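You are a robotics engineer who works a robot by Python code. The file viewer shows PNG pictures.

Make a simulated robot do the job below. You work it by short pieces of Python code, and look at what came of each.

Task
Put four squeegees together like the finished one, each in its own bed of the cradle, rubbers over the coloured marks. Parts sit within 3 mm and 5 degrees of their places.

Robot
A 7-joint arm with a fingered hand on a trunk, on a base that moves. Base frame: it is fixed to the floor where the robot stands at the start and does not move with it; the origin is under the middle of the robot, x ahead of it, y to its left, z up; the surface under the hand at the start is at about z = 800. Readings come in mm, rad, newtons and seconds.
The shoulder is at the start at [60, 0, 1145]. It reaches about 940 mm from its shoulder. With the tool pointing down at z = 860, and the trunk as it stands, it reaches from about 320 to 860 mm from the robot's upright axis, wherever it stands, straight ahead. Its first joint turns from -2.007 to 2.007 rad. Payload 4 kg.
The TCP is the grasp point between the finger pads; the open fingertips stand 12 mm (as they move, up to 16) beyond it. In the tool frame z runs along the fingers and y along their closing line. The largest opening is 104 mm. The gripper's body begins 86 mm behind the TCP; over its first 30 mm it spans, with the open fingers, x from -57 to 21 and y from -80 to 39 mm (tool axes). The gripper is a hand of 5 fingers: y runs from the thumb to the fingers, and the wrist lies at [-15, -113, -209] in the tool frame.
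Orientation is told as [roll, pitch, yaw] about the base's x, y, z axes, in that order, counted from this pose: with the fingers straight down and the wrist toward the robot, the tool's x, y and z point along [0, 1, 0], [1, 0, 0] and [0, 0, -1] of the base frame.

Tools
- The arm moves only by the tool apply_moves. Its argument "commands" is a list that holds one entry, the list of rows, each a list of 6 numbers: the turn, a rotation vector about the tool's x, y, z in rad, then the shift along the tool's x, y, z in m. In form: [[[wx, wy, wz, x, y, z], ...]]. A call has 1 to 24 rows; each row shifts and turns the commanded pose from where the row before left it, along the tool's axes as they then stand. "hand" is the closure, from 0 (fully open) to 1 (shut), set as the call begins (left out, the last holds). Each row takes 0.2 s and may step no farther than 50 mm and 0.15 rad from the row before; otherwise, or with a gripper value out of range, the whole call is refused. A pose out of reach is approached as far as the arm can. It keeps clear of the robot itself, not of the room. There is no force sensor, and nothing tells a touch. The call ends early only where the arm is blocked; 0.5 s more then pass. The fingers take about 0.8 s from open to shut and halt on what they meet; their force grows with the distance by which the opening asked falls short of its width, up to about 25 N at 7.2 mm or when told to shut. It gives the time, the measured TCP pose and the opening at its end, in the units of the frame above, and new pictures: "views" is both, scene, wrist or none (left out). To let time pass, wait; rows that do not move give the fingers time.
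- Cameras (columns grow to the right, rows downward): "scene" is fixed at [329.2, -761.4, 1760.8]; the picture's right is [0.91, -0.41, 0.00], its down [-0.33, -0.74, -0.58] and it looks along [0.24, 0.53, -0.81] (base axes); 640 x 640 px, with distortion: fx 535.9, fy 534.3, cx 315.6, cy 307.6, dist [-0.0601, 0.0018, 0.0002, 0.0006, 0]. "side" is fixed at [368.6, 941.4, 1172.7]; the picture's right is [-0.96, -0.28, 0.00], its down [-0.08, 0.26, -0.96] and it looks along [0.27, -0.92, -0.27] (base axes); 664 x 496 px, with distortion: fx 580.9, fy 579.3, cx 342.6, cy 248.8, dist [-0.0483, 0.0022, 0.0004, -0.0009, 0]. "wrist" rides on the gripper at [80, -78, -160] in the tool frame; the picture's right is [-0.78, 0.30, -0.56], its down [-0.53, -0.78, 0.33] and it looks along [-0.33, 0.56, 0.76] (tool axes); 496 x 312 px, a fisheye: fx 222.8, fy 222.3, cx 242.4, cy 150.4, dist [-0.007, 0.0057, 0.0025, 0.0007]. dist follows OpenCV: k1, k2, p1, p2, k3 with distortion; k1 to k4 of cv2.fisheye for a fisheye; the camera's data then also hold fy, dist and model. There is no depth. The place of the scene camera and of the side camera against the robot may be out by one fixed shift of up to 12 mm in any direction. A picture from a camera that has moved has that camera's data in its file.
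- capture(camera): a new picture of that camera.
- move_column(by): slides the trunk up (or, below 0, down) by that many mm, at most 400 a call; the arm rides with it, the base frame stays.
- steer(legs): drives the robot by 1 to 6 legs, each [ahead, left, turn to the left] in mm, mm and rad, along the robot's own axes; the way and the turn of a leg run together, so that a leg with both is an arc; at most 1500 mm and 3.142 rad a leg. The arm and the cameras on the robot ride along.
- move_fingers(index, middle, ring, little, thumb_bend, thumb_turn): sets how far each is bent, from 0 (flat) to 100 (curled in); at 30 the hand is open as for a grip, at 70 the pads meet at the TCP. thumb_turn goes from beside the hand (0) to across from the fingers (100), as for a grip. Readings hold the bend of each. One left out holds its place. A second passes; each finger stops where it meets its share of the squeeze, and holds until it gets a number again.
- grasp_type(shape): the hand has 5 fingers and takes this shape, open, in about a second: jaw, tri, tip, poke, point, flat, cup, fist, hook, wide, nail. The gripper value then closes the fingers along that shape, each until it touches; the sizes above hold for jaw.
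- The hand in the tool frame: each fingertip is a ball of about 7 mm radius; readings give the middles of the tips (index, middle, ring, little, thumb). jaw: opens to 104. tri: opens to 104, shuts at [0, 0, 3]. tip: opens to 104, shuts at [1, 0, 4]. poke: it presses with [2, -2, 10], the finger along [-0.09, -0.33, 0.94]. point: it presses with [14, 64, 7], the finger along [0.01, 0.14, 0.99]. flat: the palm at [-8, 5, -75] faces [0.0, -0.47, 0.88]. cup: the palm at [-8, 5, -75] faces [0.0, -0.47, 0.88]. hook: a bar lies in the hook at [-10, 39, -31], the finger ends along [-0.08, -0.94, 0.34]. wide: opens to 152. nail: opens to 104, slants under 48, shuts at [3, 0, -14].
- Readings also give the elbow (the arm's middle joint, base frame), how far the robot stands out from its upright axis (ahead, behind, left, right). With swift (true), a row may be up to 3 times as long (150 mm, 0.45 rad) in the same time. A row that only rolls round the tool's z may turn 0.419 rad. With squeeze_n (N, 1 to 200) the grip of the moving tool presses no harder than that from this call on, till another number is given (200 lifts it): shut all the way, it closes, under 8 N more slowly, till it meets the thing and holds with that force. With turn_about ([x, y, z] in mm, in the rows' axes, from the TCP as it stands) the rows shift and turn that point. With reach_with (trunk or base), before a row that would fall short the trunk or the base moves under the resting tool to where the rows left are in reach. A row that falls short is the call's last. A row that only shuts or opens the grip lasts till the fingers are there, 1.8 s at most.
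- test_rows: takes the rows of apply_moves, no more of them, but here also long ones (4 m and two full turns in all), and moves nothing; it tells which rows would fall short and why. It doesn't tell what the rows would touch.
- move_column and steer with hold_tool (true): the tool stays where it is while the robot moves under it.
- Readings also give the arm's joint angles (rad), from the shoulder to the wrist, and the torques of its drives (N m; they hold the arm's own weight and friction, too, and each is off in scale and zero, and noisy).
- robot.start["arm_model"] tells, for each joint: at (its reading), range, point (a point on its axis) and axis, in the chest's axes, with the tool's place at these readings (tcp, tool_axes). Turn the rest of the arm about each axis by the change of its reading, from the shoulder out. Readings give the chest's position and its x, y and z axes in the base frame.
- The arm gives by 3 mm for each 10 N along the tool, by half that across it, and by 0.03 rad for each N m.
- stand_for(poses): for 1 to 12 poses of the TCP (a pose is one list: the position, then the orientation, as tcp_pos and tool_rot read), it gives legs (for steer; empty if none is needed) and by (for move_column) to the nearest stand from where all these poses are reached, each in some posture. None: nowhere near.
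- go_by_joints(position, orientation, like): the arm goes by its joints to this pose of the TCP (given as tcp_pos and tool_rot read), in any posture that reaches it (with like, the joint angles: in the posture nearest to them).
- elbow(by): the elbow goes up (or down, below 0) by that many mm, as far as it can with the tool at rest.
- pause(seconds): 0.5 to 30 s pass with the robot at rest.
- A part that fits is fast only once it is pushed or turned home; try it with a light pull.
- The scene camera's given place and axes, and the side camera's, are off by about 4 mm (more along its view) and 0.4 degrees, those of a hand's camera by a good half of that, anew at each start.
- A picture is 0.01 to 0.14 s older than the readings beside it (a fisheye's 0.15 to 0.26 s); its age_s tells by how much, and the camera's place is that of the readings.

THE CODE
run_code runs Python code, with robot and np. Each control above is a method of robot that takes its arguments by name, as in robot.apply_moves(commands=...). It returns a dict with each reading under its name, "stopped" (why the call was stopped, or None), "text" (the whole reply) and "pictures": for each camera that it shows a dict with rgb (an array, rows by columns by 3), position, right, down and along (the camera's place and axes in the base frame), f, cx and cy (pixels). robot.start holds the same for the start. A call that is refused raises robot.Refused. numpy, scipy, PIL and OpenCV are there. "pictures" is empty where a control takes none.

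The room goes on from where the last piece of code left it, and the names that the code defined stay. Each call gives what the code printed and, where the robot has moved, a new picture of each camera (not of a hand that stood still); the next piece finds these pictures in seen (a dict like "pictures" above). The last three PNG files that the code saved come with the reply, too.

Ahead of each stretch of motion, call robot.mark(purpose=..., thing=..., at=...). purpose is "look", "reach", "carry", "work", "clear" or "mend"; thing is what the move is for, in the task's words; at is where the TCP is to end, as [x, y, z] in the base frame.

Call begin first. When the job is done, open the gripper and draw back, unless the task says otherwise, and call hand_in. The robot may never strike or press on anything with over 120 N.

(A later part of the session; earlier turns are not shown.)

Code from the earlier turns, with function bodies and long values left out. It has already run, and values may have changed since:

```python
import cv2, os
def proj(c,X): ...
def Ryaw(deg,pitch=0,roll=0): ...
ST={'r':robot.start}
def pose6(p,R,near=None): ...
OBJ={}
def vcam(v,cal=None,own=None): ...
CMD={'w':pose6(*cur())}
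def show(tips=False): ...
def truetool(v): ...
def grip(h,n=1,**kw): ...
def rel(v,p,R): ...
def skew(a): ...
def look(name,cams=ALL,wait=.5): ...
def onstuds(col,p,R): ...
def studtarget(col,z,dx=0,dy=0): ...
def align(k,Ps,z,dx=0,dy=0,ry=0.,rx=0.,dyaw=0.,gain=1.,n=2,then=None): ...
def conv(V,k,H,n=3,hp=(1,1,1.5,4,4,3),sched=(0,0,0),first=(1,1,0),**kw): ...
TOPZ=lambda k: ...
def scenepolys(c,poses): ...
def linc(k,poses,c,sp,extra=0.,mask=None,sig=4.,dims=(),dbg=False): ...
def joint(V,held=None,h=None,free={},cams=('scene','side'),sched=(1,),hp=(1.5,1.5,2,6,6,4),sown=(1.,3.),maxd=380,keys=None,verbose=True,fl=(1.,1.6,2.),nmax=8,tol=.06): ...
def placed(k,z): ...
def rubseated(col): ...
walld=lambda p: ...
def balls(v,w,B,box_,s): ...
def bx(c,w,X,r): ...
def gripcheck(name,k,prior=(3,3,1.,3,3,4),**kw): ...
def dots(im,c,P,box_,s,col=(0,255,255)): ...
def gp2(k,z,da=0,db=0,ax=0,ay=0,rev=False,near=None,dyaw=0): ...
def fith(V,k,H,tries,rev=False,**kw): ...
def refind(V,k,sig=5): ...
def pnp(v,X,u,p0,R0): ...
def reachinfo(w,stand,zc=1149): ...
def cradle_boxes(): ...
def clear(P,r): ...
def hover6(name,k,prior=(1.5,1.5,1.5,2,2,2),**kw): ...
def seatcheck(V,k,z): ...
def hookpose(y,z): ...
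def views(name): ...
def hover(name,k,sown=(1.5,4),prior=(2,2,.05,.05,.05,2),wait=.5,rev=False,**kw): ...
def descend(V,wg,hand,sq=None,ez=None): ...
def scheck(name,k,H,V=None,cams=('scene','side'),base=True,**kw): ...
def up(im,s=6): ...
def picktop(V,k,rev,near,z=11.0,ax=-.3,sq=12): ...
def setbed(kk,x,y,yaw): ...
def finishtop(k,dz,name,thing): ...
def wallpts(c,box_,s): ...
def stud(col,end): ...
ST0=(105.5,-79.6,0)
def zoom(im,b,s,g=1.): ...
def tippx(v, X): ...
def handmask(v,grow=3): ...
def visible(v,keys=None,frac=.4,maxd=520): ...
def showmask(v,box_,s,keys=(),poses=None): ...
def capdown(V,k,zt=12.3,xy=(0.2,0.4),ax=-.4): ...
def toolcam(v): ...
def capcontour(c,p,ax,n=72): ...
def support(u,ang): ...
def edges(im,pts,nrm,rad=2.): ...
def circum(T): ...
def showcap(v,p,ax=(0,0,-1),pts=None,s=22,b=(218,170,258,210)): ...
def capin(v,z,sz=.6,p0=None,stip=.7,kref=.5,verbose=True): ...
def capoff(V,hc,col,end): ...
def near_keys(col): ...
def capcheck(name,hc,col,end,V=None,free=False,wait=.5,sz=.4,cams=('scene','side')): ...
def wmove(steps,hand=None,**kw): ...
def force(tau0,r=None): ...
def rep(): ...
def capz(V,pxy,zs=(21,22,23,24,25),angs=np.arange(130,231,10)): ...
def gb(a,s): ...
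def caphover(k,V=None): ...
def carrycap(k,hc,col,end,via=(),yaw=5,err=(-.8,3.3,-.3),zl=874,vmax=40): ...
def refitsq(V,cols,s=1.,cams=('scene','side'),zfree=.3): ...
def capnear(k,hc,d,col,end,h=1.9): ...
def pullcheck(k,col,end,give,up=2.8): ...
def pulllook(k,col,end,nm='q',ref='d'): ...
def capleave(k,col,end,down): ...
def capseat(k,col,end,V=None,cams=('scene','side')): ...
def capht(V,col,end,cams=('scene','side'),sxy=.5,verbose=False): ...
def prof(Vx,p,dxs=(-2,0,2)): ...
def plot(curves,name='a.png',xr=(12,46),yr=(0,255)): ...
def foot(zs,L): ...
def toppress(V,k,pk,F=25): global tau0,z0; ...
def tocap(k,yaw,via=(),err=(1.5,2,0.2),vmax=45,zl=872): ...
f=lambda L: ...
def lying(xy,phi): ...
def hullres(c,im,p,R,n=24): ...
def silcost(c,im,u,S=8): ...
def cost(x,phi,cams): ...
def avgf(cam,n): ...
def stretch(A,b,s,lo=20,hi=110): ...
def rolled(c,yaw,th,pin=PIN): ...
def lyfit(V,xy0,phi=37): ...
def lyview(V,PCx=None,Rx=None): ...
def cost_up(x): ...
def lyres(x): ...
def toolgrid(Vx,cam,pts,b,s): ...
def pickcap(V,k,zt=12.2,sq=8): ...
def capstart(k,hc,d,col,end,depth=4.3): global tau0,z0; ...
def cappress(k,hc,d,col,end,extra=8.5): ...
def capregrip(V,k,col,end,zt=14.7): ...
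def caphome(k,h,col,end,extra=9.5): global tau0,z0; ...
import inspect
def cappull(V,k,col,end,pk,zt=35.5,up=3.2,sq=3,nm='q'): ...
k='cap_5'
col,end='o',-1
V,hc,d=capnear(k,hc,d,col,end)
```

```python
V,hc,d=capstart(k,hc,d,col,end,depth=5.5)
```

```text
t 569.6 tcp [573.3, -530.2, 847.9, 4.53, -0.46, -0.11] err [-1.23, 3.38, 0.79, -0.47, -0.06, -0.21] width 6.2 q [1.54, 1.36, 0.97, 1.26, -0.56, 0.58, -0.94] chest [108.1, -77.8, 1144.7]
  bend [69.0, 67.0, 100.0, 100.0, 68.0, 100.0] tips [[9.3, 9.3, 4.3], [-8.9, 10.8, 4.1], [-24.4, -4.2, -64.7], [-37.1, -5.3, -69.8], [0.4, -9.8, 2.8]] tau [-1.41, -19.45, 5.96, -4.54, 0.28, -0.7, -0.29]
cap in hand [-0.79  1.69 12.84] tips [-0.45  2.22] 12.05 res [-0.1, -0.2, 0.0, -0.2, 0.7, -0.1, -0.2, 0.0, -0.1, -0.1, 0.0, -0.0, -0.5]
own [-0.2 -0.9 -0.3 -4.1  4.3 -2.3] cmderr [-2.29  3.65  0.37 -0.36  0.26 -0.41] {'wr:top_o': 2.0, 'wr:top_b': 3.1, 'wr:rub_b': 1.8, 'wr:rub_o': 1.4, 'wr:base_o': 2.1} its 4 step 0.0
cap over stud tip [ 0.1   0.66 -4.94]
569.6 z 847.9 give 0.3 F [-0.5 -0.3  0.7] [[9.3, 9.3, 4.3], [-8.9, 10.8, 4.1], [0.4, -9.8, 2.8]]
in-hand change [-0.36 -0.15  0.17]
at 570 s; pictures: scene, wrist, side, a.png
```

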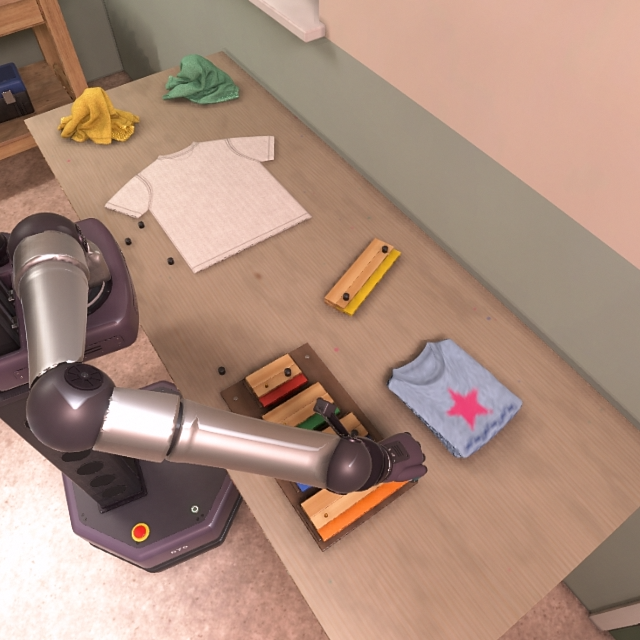

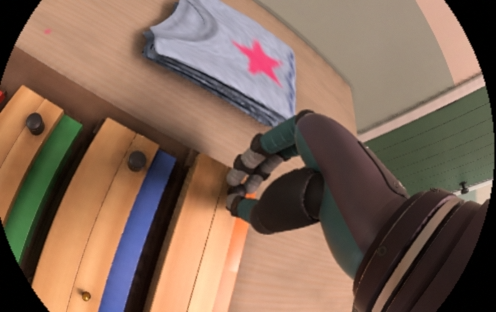

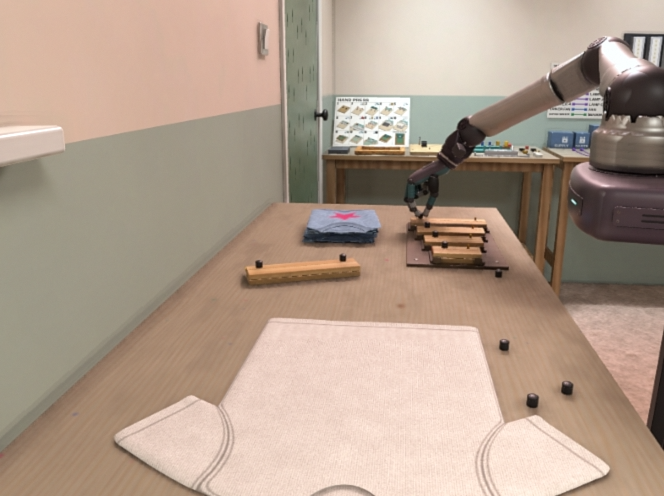

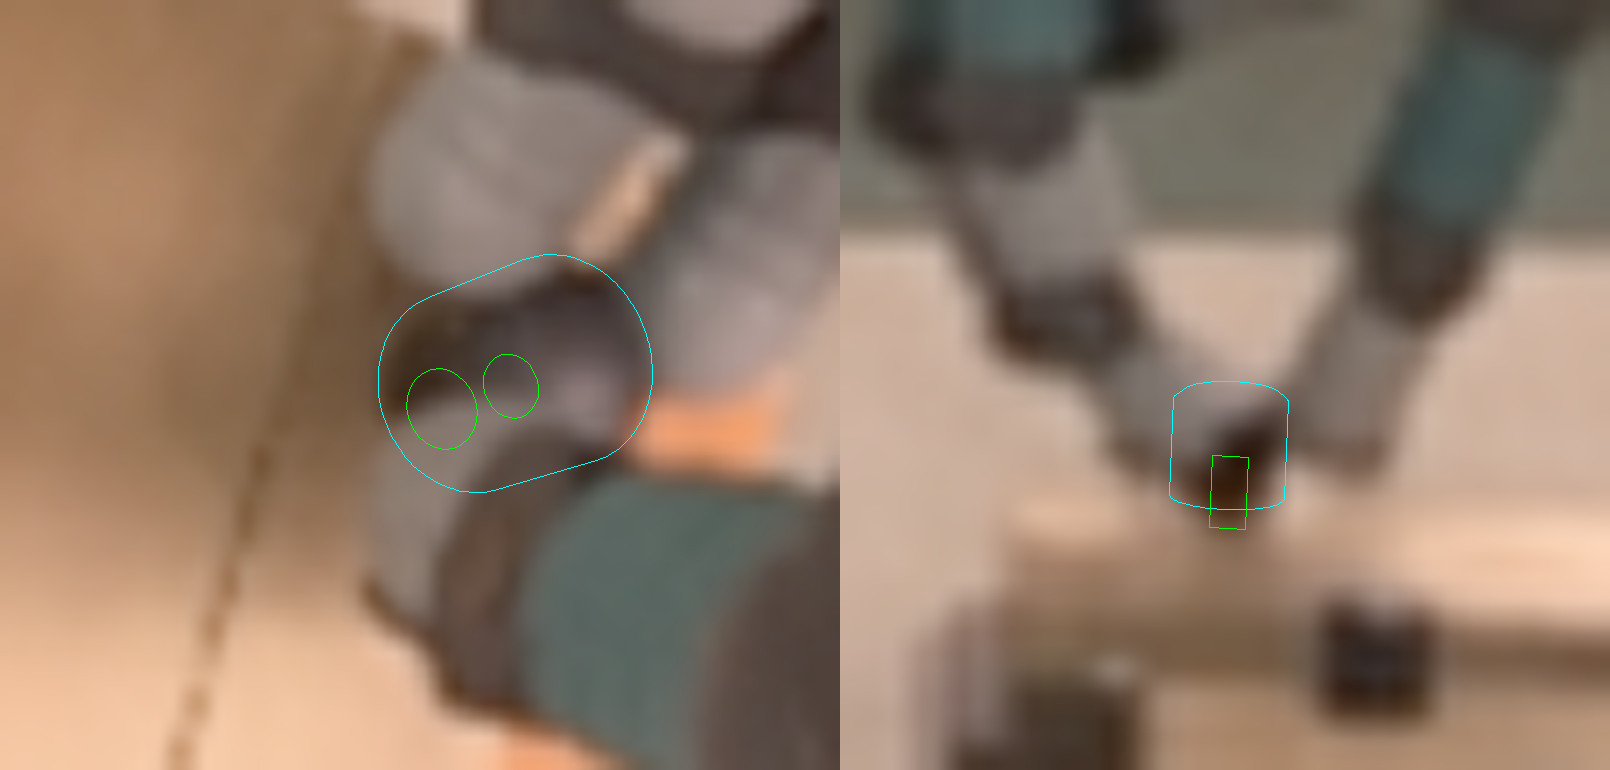

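```python
V,Ps=capleave(k,col,end,2.0)
hh=rel(V['wrist'],Ps[k][0],np.eye(3))[0];print(hh.round(2))
zz=Ps[k][0][2]-stud(col,end)[2]
assert 22<zz<25.5 and np.abs(hh[:2]).max()<4
toppress(V,k,Ps[k][0],F=27)
V=look(k+'p');V,Ps=capseat(k,col,end,V=V)
```

```text
t 572.7 tcp [573.5, -529.7, 861.8, 4.53, -0.46, -0.11] err [-1.03, 3.88, -0.31, -0.47, -0.06, -0.21] width 28.0 q [1.54, 1.33, 0.98, 1.27, -0.55, 0.6, -0.93] chest [108.1, -77.8, 1144.7]
own [-0.4 -0.5 -0.9 -2.5  4.6 -1.6] cmderr [-2.22  3.21 -0.2  -0.45  0.22 -0.36] {'wr:top_o': 0.9, 'wr:top_b': 1.5, 'wr:rub_b': 1.7, 'wr:rub_o': 1.1, 'wr:base_o': 0.4, 'wr:cap_5': 1.9, 'sc:top_o': 4.1, 'sc:base_o': 0.0, 'sc:rub_o': 2.3, 'si:cap_5': 2.0, 'si:top_o': 2.4, 'si:base_o': 0.1} its 16 step 0.17
cap foot over hole [0.43 0.05 1.82] over plate 23.79 [array([ 0.68,  0.39, 11.43]), array([ 0.03, -0.39, -0.01])] (array([ 0.58,  0.51, -0.  ]), array([-0.  , -0.  ,  0.07]))
[-0.97  1.96 29.8 ]
576.0 z 854.7 give 9.6 F [-2.9  0.  16.4] [[8.4, 4.8, 1.9], [-9.0, 1.7, 3.2], [1.5, -0.4, 2.1]]
t 578.4 tcp [574.0, -530.6, 863.4, 4.64, -0.4, 0.0] err [-0.53, 2.98, 1.29, -0.36, -0.0, -0.1] width 25.3 q [1.54, 1.33, 0.97, 1.27, -0.54, 0.6, -0.93] chest [107.0, -76.8, 1143.3]
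own [-0.3 -0.4 -1.  -1.1  6.1 -1.3] cmderr [-1.66  2.74 -0.2  -0.44  0.3  -0.28] {'wr:top_o': 1.0, 'wr:top_b': 2.9, 'wr:rub_b': 1.9, 'wr:rub_o': 1.3, 'wr:base_o': 0.2, 'wr:cap_5': 1.3, 'sc:top_o': 3.6, 'sc:base_o': 0.0, 'sc:rub_o': 1.8, 'si:cap_5': 1.6, 'si:top_o': 1.4, 'si:base_o': 0.4} its 12 step 0.04
cap foot over hole [ 0.36 -0.11  0.54] over plate 22.47 [array([ 0.49,  0.47, 11.32]), array([-0.16, -0.33, -0.02])] (array([0.53, 0.6 , 0.  ]), array([-0.  ,  0.  ,  0.08]))
at 578 s; pictures: scene, wrist, side, a.png
```

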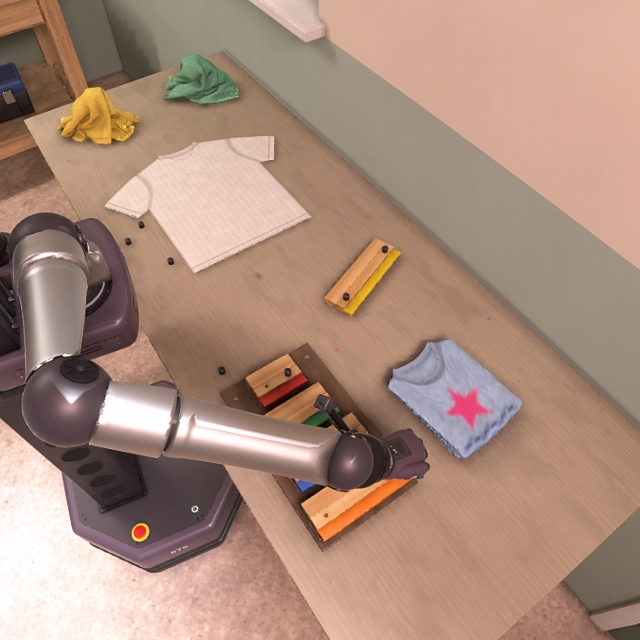

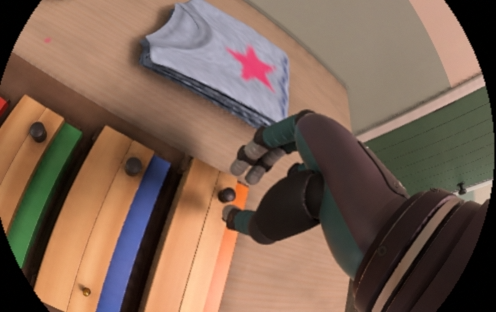

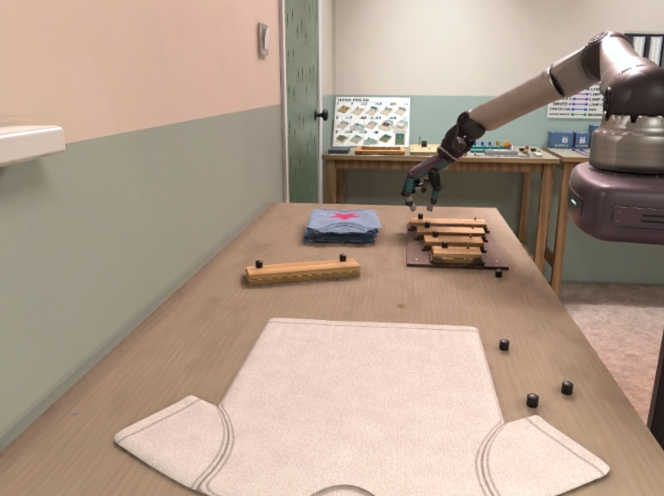

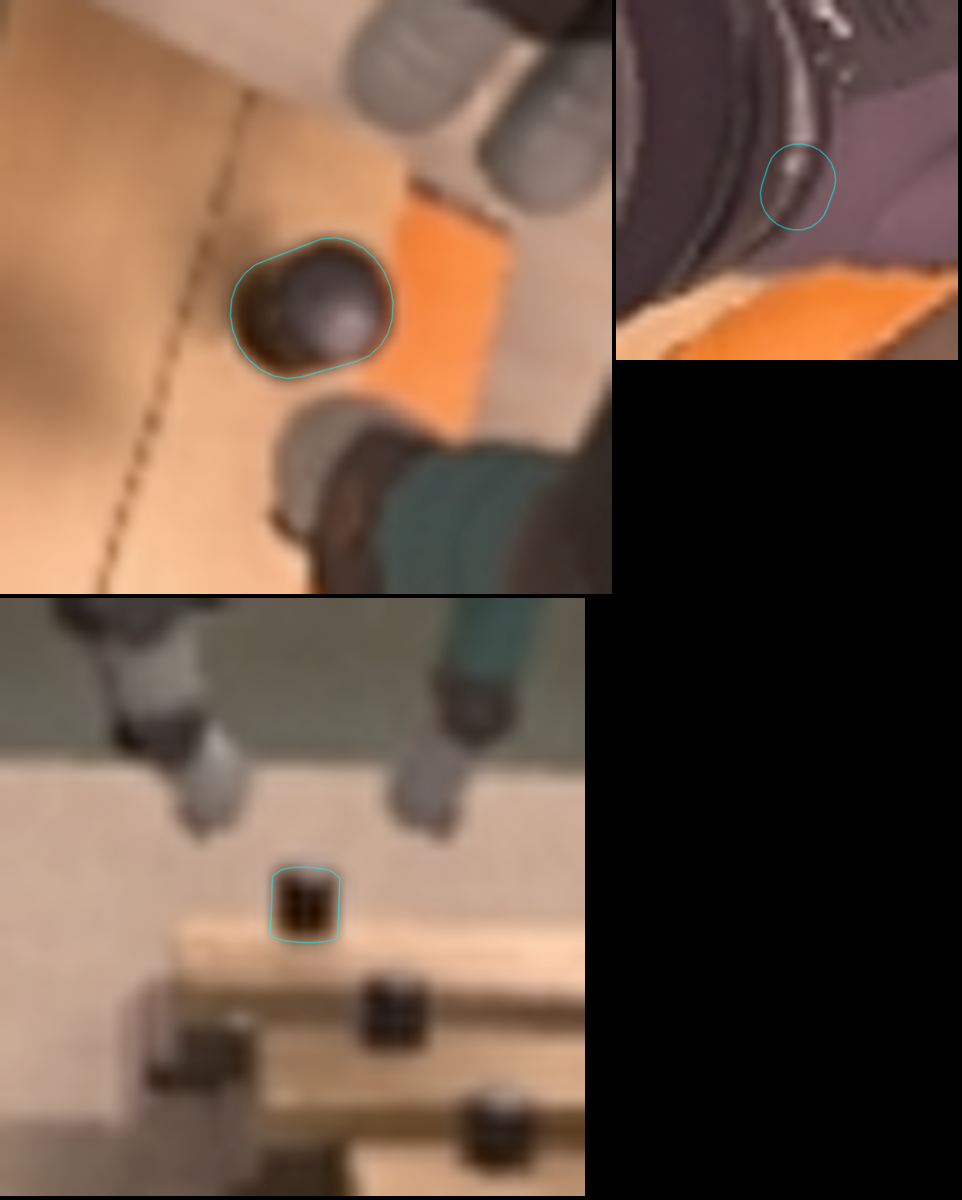

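```python
V,Pq=cappull(V,k,col,end,Ps[k][0],zt=35.0,up=3.4,nm='q')
```

```text
g [ 0.9 -0.4] dz -18.6
t 581.1 tcp [574.0, -530.6, 844.4, 4.58, -0.46, -0.11] err [-1.45, 3.43, 0.87, -0.42, -0.06, -0.21] width 4.0 q [1.53, 1.36, 0.96, 1.26, -0.55, 0.58, -0.95] chest [107.0, -76.7, 1143.3]
  bend [68.0, 67.0, 98.0, 99.0, 67.0, 100.0] tips [[9.0, 6.9, 5.3], [-9.5, 10.8, 4.7], [-25.1, -6.7, -59.0], [-36.1, -8.0, -65.5], [0.0, -12.0, 3.2]] tau [-0.93, -20.11, 5.63, -5.03, 0.17, -0.71, -0.34]
own [-1.6 -0.6 -0.8 -0.5  2.8 -1.6] cmderr [-2.63  3.28 -0.96 -0.43  0.18 -0.17] {'wr:top_o': 1.5, 'wr:top_b': 1.7, 'wr:rub_b': 1.6, 'sc:top_o': 2.1, 'si:top_o': 1.8} its 16 step 0.18
{'far': [0.2, 0.13, 12.13], 'near': [0.2, -0.29, 12.69], 'rot': [-1.11, -0.23, -0.17]} tool [-1.3  0.7 37.6]
cap in hand [-1.6   0.87 13.59] tips [-2.    0.55] 12.7 res [0.1, 0.1, -0.0, 0.0, 0.4, 0.1, -0.1, 0.1, -0.0, 0.3, 0.2, 0.3, -0.2]
at 583 s; pictures: scene, wrist, side, a.png
```

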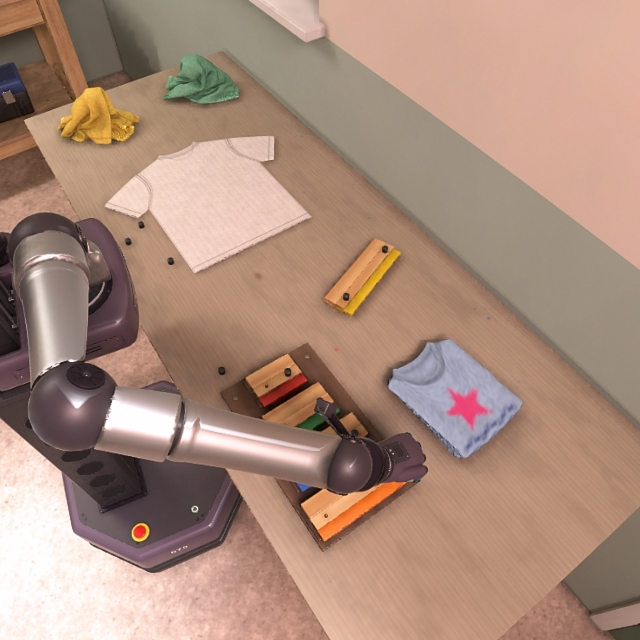

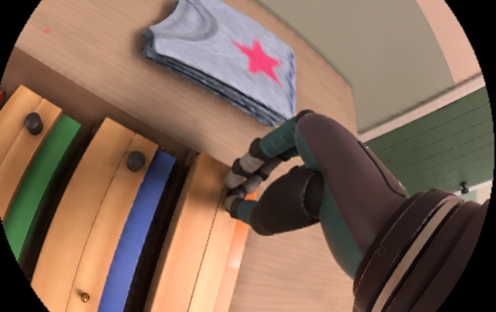

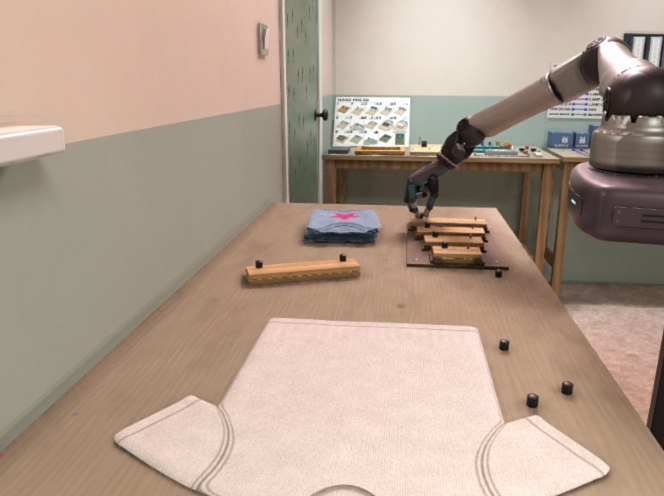

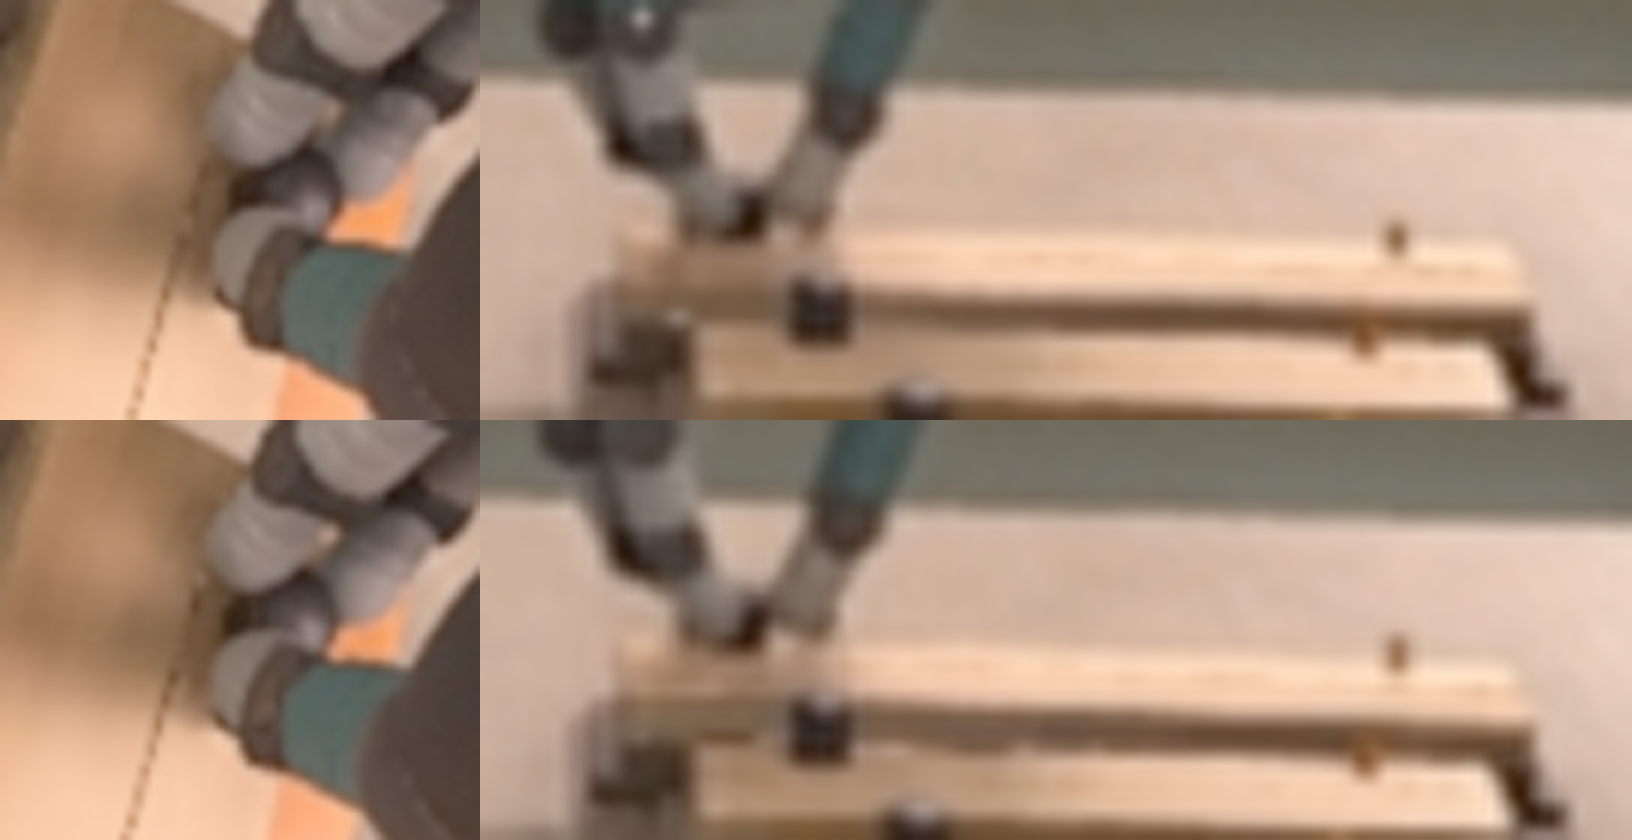

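```python
def pullcmp(k,col,end,nm='q'):
    for n in (nm+'0',nm):
        Vx=views(k+n);a='top_'+col
        Px=joint(Vx,free={a:[1,1,3,4,4,1]},sched=(2,1,0,0),nmax=14,keys=[j for j in near_keys(col) if j not in('rub_'+col,'base_'+col)])
        print(n,onstuds(col,*Px[a]),'tool',(truetool(Vx['wrist'])[0]-stud(col,end)).round(1))
pullcmp(k,col,end)
V,Ps=capleave(k,col,end,2.6)
```

```text
own [-0.5  0.1 -1.1 -2.6  1.9 -3.3] cmderr [-2.7   3.64  0.   -0.44  0.08 -0.45] {'wr:top_o': 0.8, 'wr:top_b': 1.5, 'wr:rub_b': 1.8, 'sc:top_o': 1.7, 'si:top_o': 2.9} its 16 step 0.18
q0 {'far': [0.12, 0.47, 10.65], 'near': [0.11, -0.14, 12.56], 'rot': [0.25, -0.78, -0.25]} tool [-1.4  1.1 35.2]
own [-1.7 -0.7 -0.6 -1.1  2.  -2. ] cmderr [-2.73  3.22 -0.76 -0.45  0.15 -0.21] {'wr:top_o': 3.0, 'wr:top_b': 1.6, 'wr:rub_b': 2.5, 'sc:top_o': 3.0, 'si:top_o': 2.6} its 16 step 0.25
q {'far': [0.35, 0.4, 12.57], 'near': [0.35, -0.28, 13.21], 'rot': [-0.77, -0.26, -0.28]} tool [-1.4  0.7 37.8]
t 586.0 tcp [573.8, -530.0, 861.7, 4.64, -0.4, -0.06] err [-1.65, 4.03, 0.37, -0.36, -0.0, -0.16] width 24.7 q [1.53, 1.33, 0.97, 1.27, -0.53, 0.6, -0.94] chest [107.0, -76.8, 1143.3]
own [ 0.6 -0.3 -2.1 -2.4  6.5 -1.4] cmderr [-2.53  3.09 -0.11 -0.43  0.34 -0.39] {'wr:top_o': 1.2, 'wr:top_b': 2.0, 'wr:rub_b': 1.8, 'wr:rub_o': 2.3, 'wr:base_o': 0.4, 'wr:cap_5': 1.4, 'sc:top_o': 3.1, 'sc:base_o': 0.3, 'sc:rub_o': 1.2, 'si:cap_5': 2.1, 'si:top_o': 1.5, 'si:base_o': 0.3} its 16 step 0.12
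cap foot over hole [0.18 0.1  0.27] over plate 22.84 [array([ 0.96,  0.61, 11.72]), array([ 0.2 , -0.13,  0.  ])] (array([0.37, 0.75, 0.  ]), array([-0.  , -0.  ,  0.09]))
at 586 s; pictures: scene, wrist, side, a.png
```

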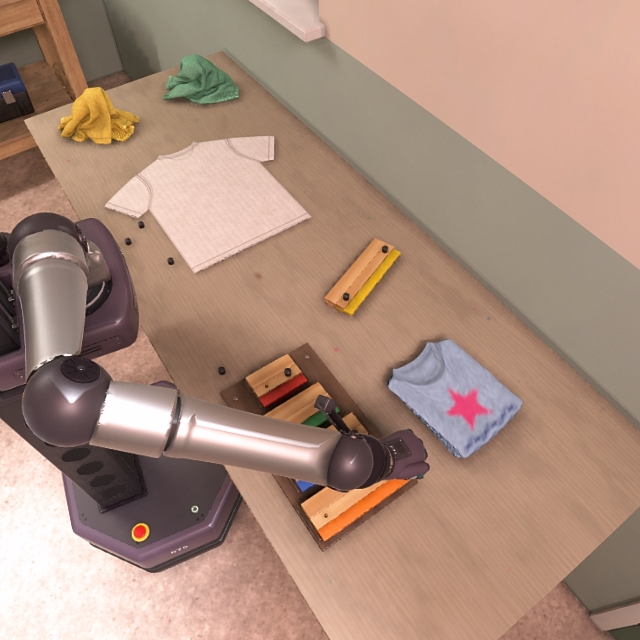

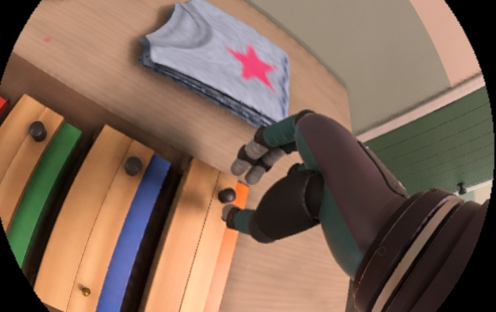

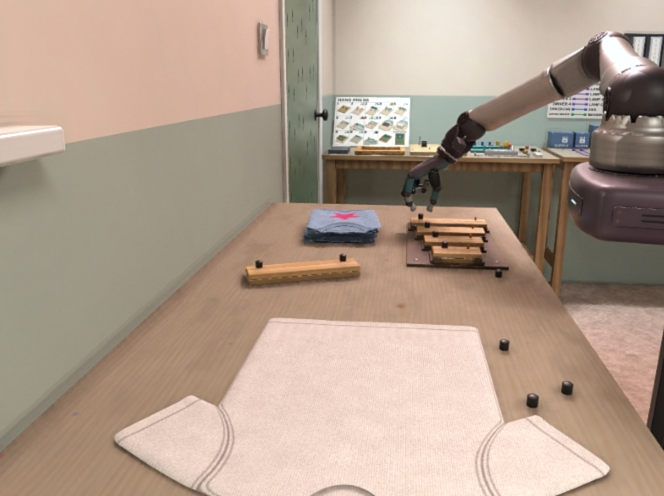

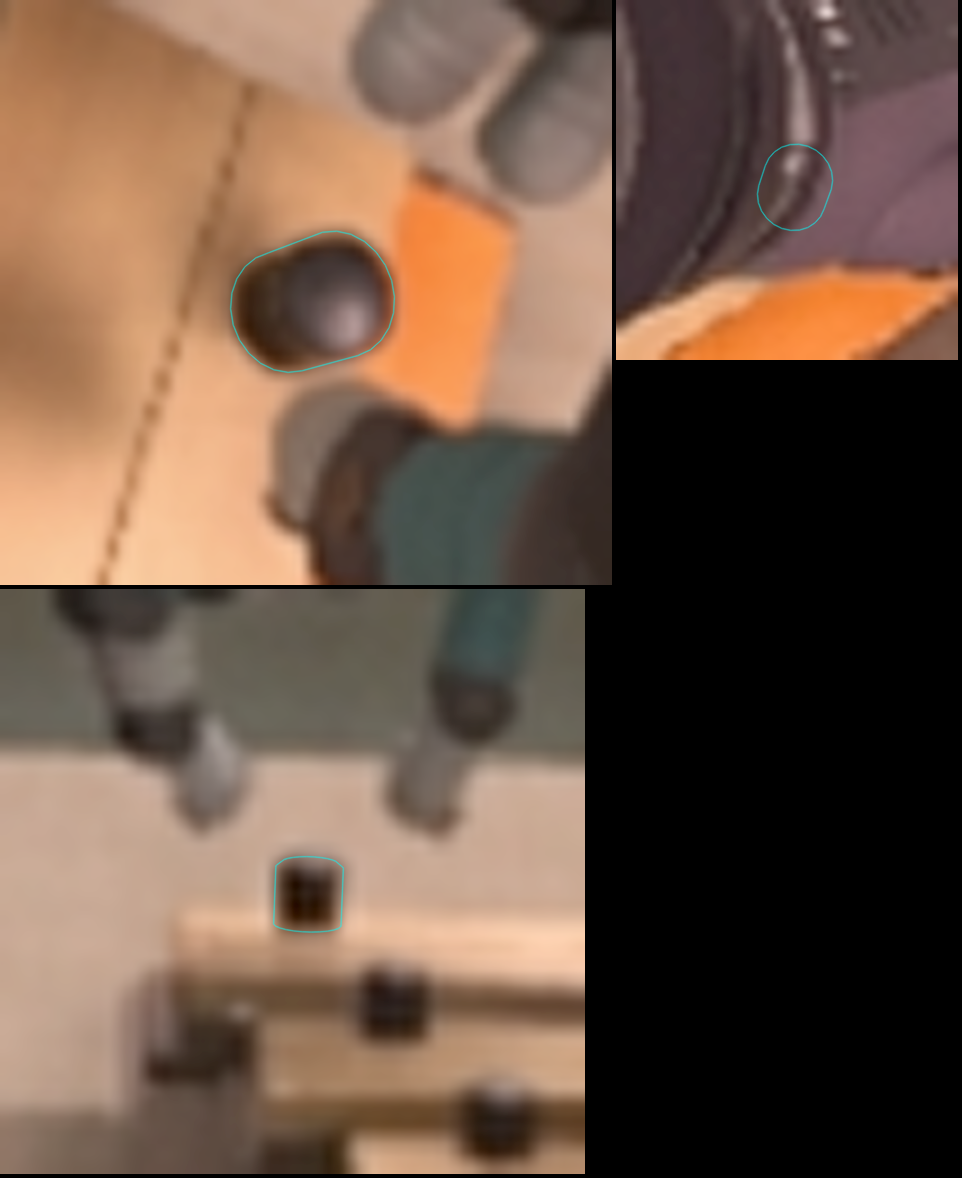

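```python
def sidecmp(names,col,s=12):
    ims=[]
    for n in names:
        cs=vcam(views(n)['side']);u=proj(cs,OBJ['base_'+col]['p']+[0,0,25]).round().astype(int);ims.append(zoom(cs['rgb'],(u[0]-48,u[1]-14,u[0]+48,u[1]+12),s,.7))
    cv2.imwrite('a.png',np.vstack(ims)[...,::-1])
    for n in names:
        cs=vcam(views(n)['side']);g=cs['rgb'].astype(float).mean(2);out=[]
        for x in range(u[0]-24,u[0]+34,8):
            p=g[u[1]-1:u[1]+7,x-2:x+3].mean(1);i=np.argmin(np.diff(p));a=np.clip(-np.diff(p)[max(i-1,0):i+2],0,None);out.append(round(float(u[1]-1+max(i-1,0)+(a*np.arange(len(a))).sum()/a.sum()),2))
        print(n,out)
sidecmp([k+'h',k+'p',k+'q0',k+'q',k+'f'],'o')
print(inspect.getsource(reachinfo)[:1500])
```

```text
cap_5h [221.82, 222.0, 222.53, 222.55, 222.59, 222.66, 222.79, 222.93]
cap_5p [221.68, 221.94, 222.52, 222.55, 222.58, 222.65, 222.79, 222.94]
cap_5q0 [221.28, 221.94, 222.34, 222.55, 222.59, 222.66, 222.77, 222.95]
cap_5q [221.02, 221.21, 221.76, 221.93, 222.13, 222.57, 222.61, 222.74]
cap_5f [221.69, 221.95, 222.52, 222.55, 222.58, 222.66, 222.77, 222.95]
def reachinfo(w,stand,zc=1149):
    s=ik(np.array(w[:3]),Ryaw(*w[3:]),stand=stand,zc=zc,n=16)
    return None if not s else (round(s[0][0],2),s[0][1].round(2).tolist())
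at 586 s; pictures: a.png
```

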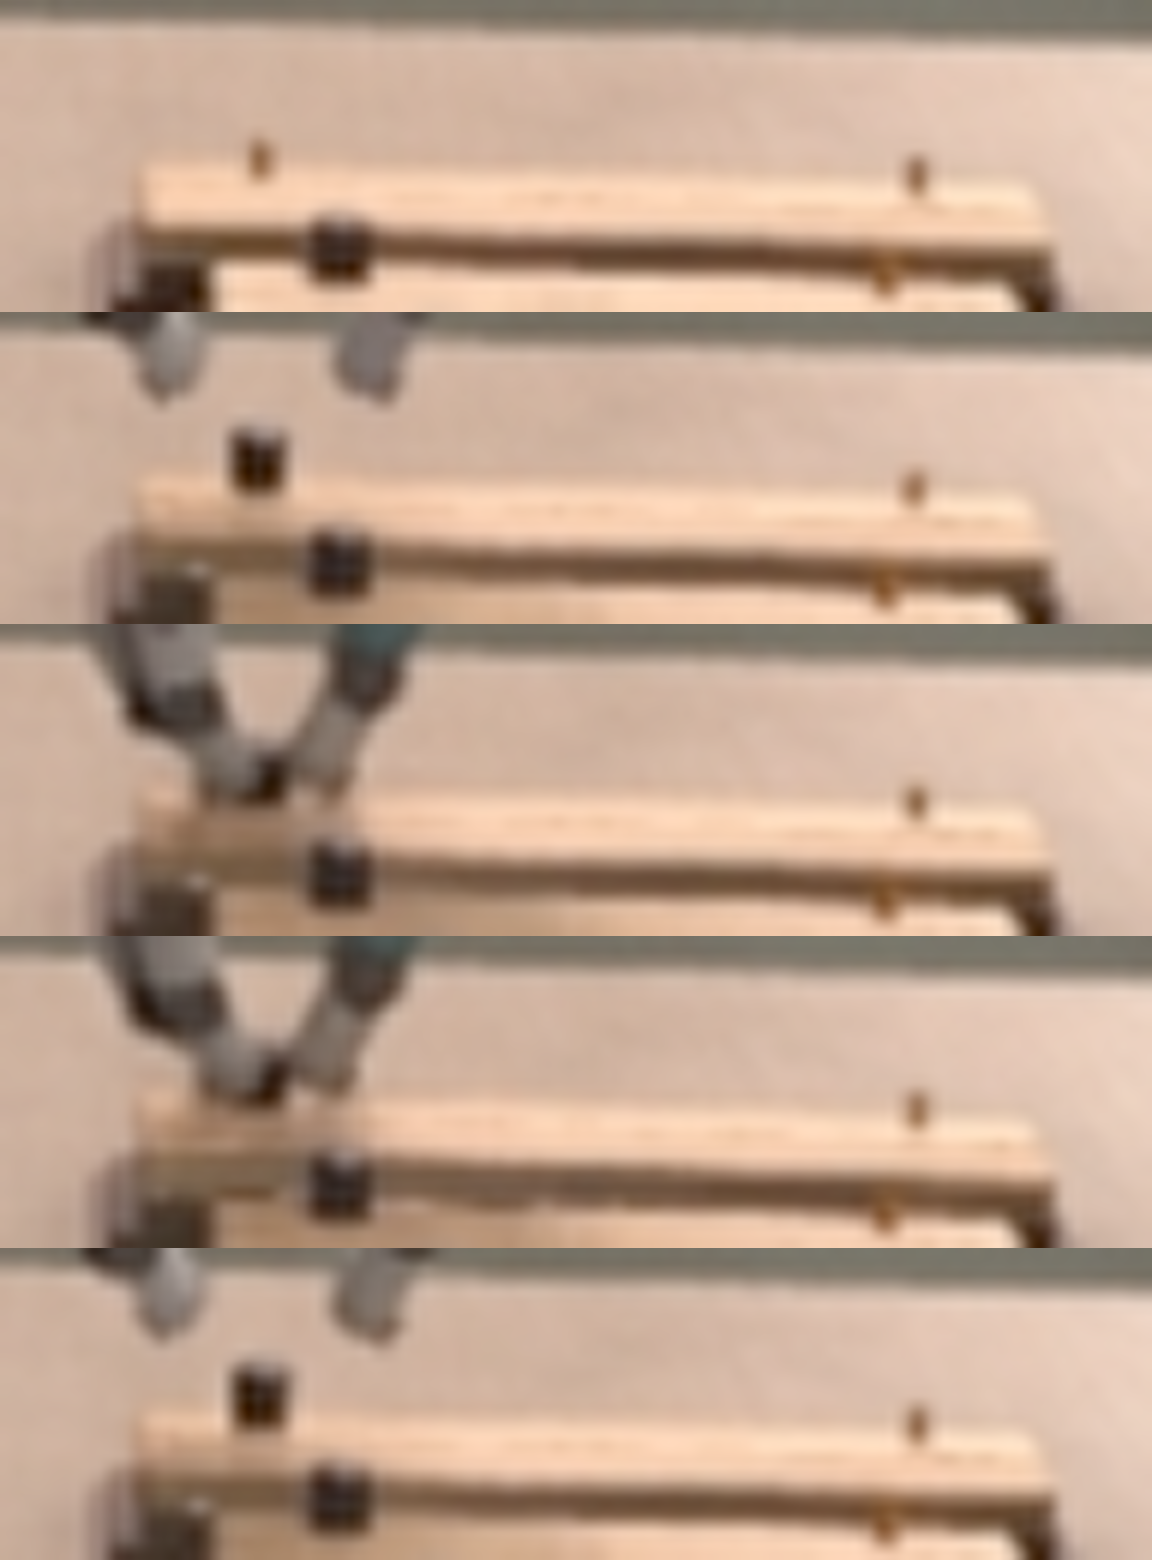

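```python
print(ST['r']['text'][:900])
for kk,yaws in (('cap_2',(-20,-35,-50)),('cap_1',(-20,-35,-50)),('cap_0',(0,-20,-35)),('cap_7',(60,75,90,-60,-80))):
    for yw in yaws:
        print(kk,yw,reachinfo([*OBJ[kk]['p'][:2],815,yw,0,0],ST0))
for c in 'rgbo':
    for yw in (5,-20,-40,30,60): print(c,yw,reachinfo([*stud(c,1)[:2],845,yw,0,0],ST0))
```

```text
time_s: 586.0
tcp_pos: [573.8, -530.0, 861.7]
tool_rot: [-0.001, -0.007, 0.081]
gripper_width: 24.7
shape: tri
bend: [60.0, 59.0, 95.0, 96.0, 61.0, 100.0]
fingertips: [[8.5, 20.7, 4.4], [-8.8, 21.3, 4.3], [-24.8, -6.9, -55.9], [-35.6, -8.6, -61.2], [-0.3, -21.0, 2.6]]
joint angles: [1.534, 1.326, 0.969, 1.267, -0.534, 0.597, -0.939]
joint torques: [-1.24, -19.41, 5.69, -5.12, 0.25, -0.71, -0.32]
elbow: [178.2, -414.2, 1228.7]
trunk travel left (down, up): [-725.0, 265.0]
robot x, y, heading: [105.6, -79.6, 0.003]
stands out: [526.0, 276.0, 276.0, 538.0]
chest position: [107.0, -76.8, 1143.3]
chest axes: [[1.0, 0.0004, -0.0007], [-0.0003, 1.0, 0.0014], [0.0007, -0.0014, 1.0]]
cap_2 -20 (np.float64(0.33), [-1.27, 0.88, 0.0, 2.32, 1.55, -0.65, 0.09])
cap_2 -35 (np.float64(0.42), [-0.47, 1.19, 0.81, 2.24, 1.48, -1.39, 0.06])
cap_2 -50 (np.float64(0.5), [-1.07, 0.89, 0.18, 2.15, 2.08, -0.82, -0.04])
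cap_1 -20 (np.float64(0.61), [-0.86, 1.19, 0.83, 2.04, 1.59, -1.4, -0.05])
cap_1 -35 (np.float64(0.6), [-0.87, 1.2, 0.82, 1.95, 1.77, -1.41, 0.05])
cap_1 -50 (np.float64(0.59), [-0.85, 1.21, 0.82, 1.86, 1.92, -1.41, 0.15])
cap_0 0 (np.float64(0.63), [-1.29, 0.92, 0.2, 2.02, 1.65, -0.79, -0.33])
cap_0 -20 (np.float64(0.76), [-0.98, 1.07, 0.59, 1.89, 1.73, -1.18, -0.25])
cap_0 -35 (np.float64(0.74), [-0.96, 1.11, 0.63, 1.79, 1.89, -1.27, -0.17])
cap_7 60 (np.float64(0.4), [1.41, 0.96, 0.46, 2.25, 0.47, 0.38, -2.59])
cap_7 75 (np.float64(0.43), [1.28, 0.94, 0.41, 2.18, 0.31, 0.52, -2.57])
cap_7 90 (np.float64(0.45), [1.2, 0.95, 0.41, 2.12, 0.12, 0.63, -2.55])
cap_7 -60 (np.float64(0.04), [-0.76, 1.35, -0.68, 2.61, -0.02, -0.72, 1.63])
cap_7 -80 (np.float64(0.12), [-0.69, 1.16, -0.61, 2.53, 0.25, -0.33, 1.54])
r 5 (np.float64(0.37), [1.13, 0.77, 0.17, 2.28, -1.15, -0.49, 0.07])
r -20 (np.float64(0.26), [1.29, 0.83, 0.44, 2.39, -0.16, -0.54, -0.56])
r -40 (np.float64(0.22), [0.48, 0.77, -0.2, 2.43, -0.1, -0.7, 0.22])
r 30 (np.float64(0.51), [1.41, 0.87, 0.47, 2.13, 0.91, 0.37, -2.5])
r 60 (np.float64(0.63), [1.32, 0.91, 0.46, 1.95, 0.35, 0.67, -2.33])
g 5 (np.float64(0.47), [1.49, 0.88, 0.43, 2.03, 1.25, 0.31, -2.53])
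g -20 (np.float64(0.48), [1.41, 0.83, 0.41, 2.17, -0.56, -0.32, -0.27])
g -40 (np.float64(0.41), [0.89, 0.77, -0.04, 2.24, -0.31, -0.52, 0.11])
g 30 (np.float64(0.6), [1.36, 0.89, 0.3, 1.87, 0.75, 0.62, -2.35])
g 60 (np.float64(0.61), [1.35, 0.99, 0.4, 1.67, 0.28, 0.89, -2.33])
b 5 (np.float64(0.64), [1.13, 0.91, -0.08, 1.75, 1.27, 0.71, -2.37])
b -20 (np.float64(0.68), [0.66, 0.97, -0.6, 1.91, 1.93, 0.85, -2.32])
b -40 (np.float64(0.65), [1.15, 0.83, 0.09, 2.0, -0.56, -0.33, 0.18])
b 30 (np.float64(0.68), [1.25, 0.98, 0.08, 1.57, 0.78, 0.88, -2.32])
b 60 (np.float64(0.61), [1.28, 1.09, 0.23, 1.35, 0.35, 1.13, -2.39])
o 5 (np.float64(0.79), [1.16, 1.05, -0.15, 1.41, 1.11, 0.87, -2.15])
o -20 (np.float64(0.9), [0.85, 1.05, -0.54, 1.61, 1.69, 0.83, -2.11])
o -40 (np.float64(0.91), [0.9, 0.96, -0.35, 1.71, 1.9, 0.49, -2.09])
o 30 (np.float64(0.75), [1.19, 1.14, -0.11, 1.18, 0.83, 1.13, -2.25])
o 60 (np.float64(0.61), [1.28, 1.28, 0.2, 0.9, 0.3, 1.39, -2.35])
at 586 s; pictures: none, as the robot has not moved
```

```python
k='cap_2';col,end='o',1
V=tocap(k,-30,via=[(530,-200,0),(470,70,-18)],err=(2.5,1.5,0))
```

```text
t 591.4 tcp [351.2, 136.1, 833.2, -30.31, -0.57, -0.29] err [4.01, 5.66, 1.24, -0.31, -0.07, -0.29] width 24.7 q [-0.57, 1.02, 0.73, 2.3, 1.54, -1.26, 0.01] chest [107.2, -74.5, 1144.8]
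  bend [60.0, 59.0, 95.0, 96.0, 61.0, 100.0] tips [[8.5, 20.7, 4.4], [-8.8, 21.3, 4.3], [-24.8, -6.9, -55.9], [-35.6, -8.6, -61.2], [-0.3, -21.0, 2.6]] tau [-1.13, -12.77, 1.64, -1.41, -0.15, -1.12, -0.32]
own [ 1.2 -1.5 -0.4 -1.2  0.7  0.5] cmderr [ 3.84  5.43 -1.01 -0.31  0.04 -0.36] {'wr:cap_0': 3.5, 'wr:cap_1': 4.1, 'wr:cap_2': 1.6, 'sc:cap_2': 1.5, 'si:cap_2': 2.6} its 5 step 0.01
moved [ 0.03  0.51 -0.  ] in tool [-3.43  0.35 29.52] [25.2 25.4 26.7]
at 591 s; pictures: scene, wrist, side, a.png
```

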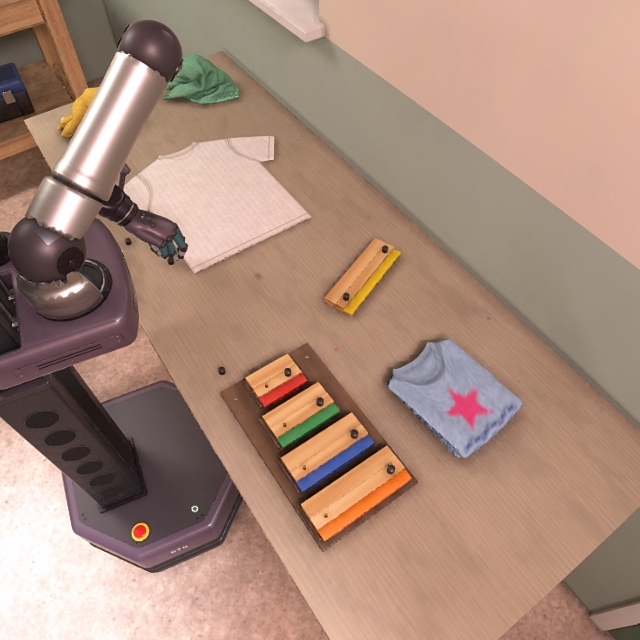

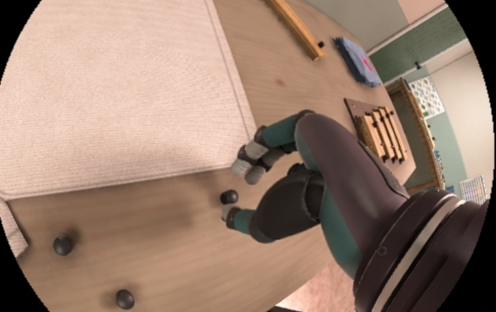

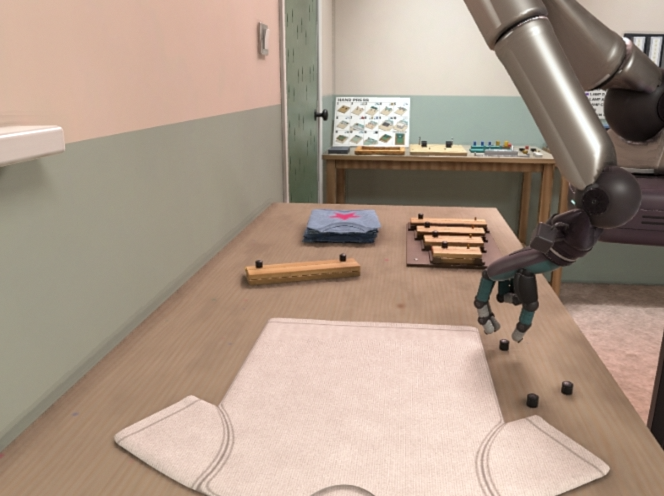

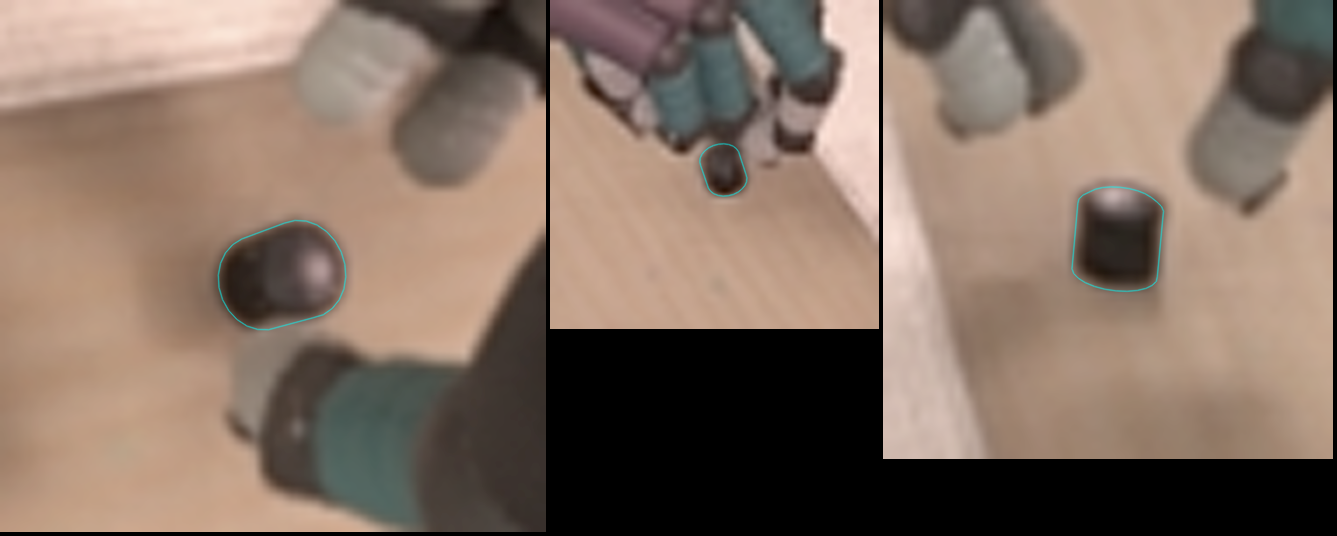

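```python
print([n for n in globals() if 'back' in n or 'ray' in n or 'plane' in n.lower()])
c=vcam(V['wrist']);t,R=truetool(V['wrist'])
from scipy.optimize import least_squares as _ls
def onz(c,u,z,x0):
    s=_ls(lambda p:proj(c,np.r_[p,z])-np.array(u,float),x0[:2]);return np.r_[s.x,z]
for u in ((200,172),(220,170),(232,167),(150,180)):
    p=onz(c,u,802,OBJ[k]['p']);print(u,p.round(1),(R.T@(p-OBJ[k]['p'])).round(1))
```

```text
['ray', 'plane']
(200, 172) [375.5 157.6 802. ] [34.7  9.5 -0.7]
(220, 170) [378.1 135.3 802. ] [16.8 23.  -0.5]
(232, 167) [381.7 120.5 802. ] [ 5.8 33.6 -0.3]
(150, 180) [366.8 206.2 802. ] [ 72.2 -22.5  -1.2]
at 591 s; pictures: none, as the robot has not moved
```

```python
def capdown(V,k,zt=12.3,xy=(0.2,0.4),ax=-.4,hand=None):
    t,R=truetool(V['wrist']);w=np.array(pose6(t,R,CMD['w'][3]));Rg=Ryaw(w[3],ax,0)
    wg=np.array(pose6(OBJ[k]['p']-Rg@[xy[0],xy[1],zt],Rg,w[3]));descend(V,wg,hand);return wg
def pickcap(V,k,zt=12.2,sq=8,hand=None):
    own=V['wrist']['own'].copy();wg=capdown(V,k,zt=zt,xy=(-.2,.6),ax=-.1,hand=hand)
    r=grip(1,squeeze_n=sq);show(True);assert 3<r['gripper_width']<12
    V2=look(k+'g',wait=0);V2['wrist']['own']=own;z=rel(V2['wrist'],OBJ[k]['p'],np.eye(3))[0];print('cap by reading',z.round(2))
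    hc=capin(V2['wrist'],.5*z[2]+.5*zt,sz=.6);cv2.imwrite('b.png',showcap(V2['wrist'],hc,s=12,b=(205,160,265,220))[...,::-1]);return V2,hc
V,hc=pickcap(V,k,zt=12.0,hand=1-20/104)
```

```text
t 594.1 tcp [349.1, 132.2, 815.4, -30.37, -0.0, 0.23] err [3.66, 4.69, 0.93, -0.37, 0.14, -0.13] width 7.4 q [-0.58, 1.06, 0.7, 2.29, 1.48, -1.24, 0.06] chest [107.2, -74.5, 1144.8]
  bend [68.0, 68.0, 99.0, 100.0, 67.0, 100.0] tips [[9.6, 8.8, 3.2], [-9.0, 10.7, 4.0], [-25.5, -6.7, -61.7], [-36.1, -7.2, -66.4], [0.7, -10.7, 3.0]] tau [-0.97, -13.07, 1.52, -0.93, -0.1, -1.08, -0.32]
cap by reading [ 1.55 -1.63 14.49]
cap in hand [-0.38  1.64 13.3 ] tips [-0.53  1.64] 12.4 res [-0.3, -0.1, 1.3, 1.4, 0.1, 0.0, -0.1, -0.2, -0.1, 0.1, -0.1, -0.0, -0.1]
at 594 s; pictures: scene, wrist, side, b.png
```

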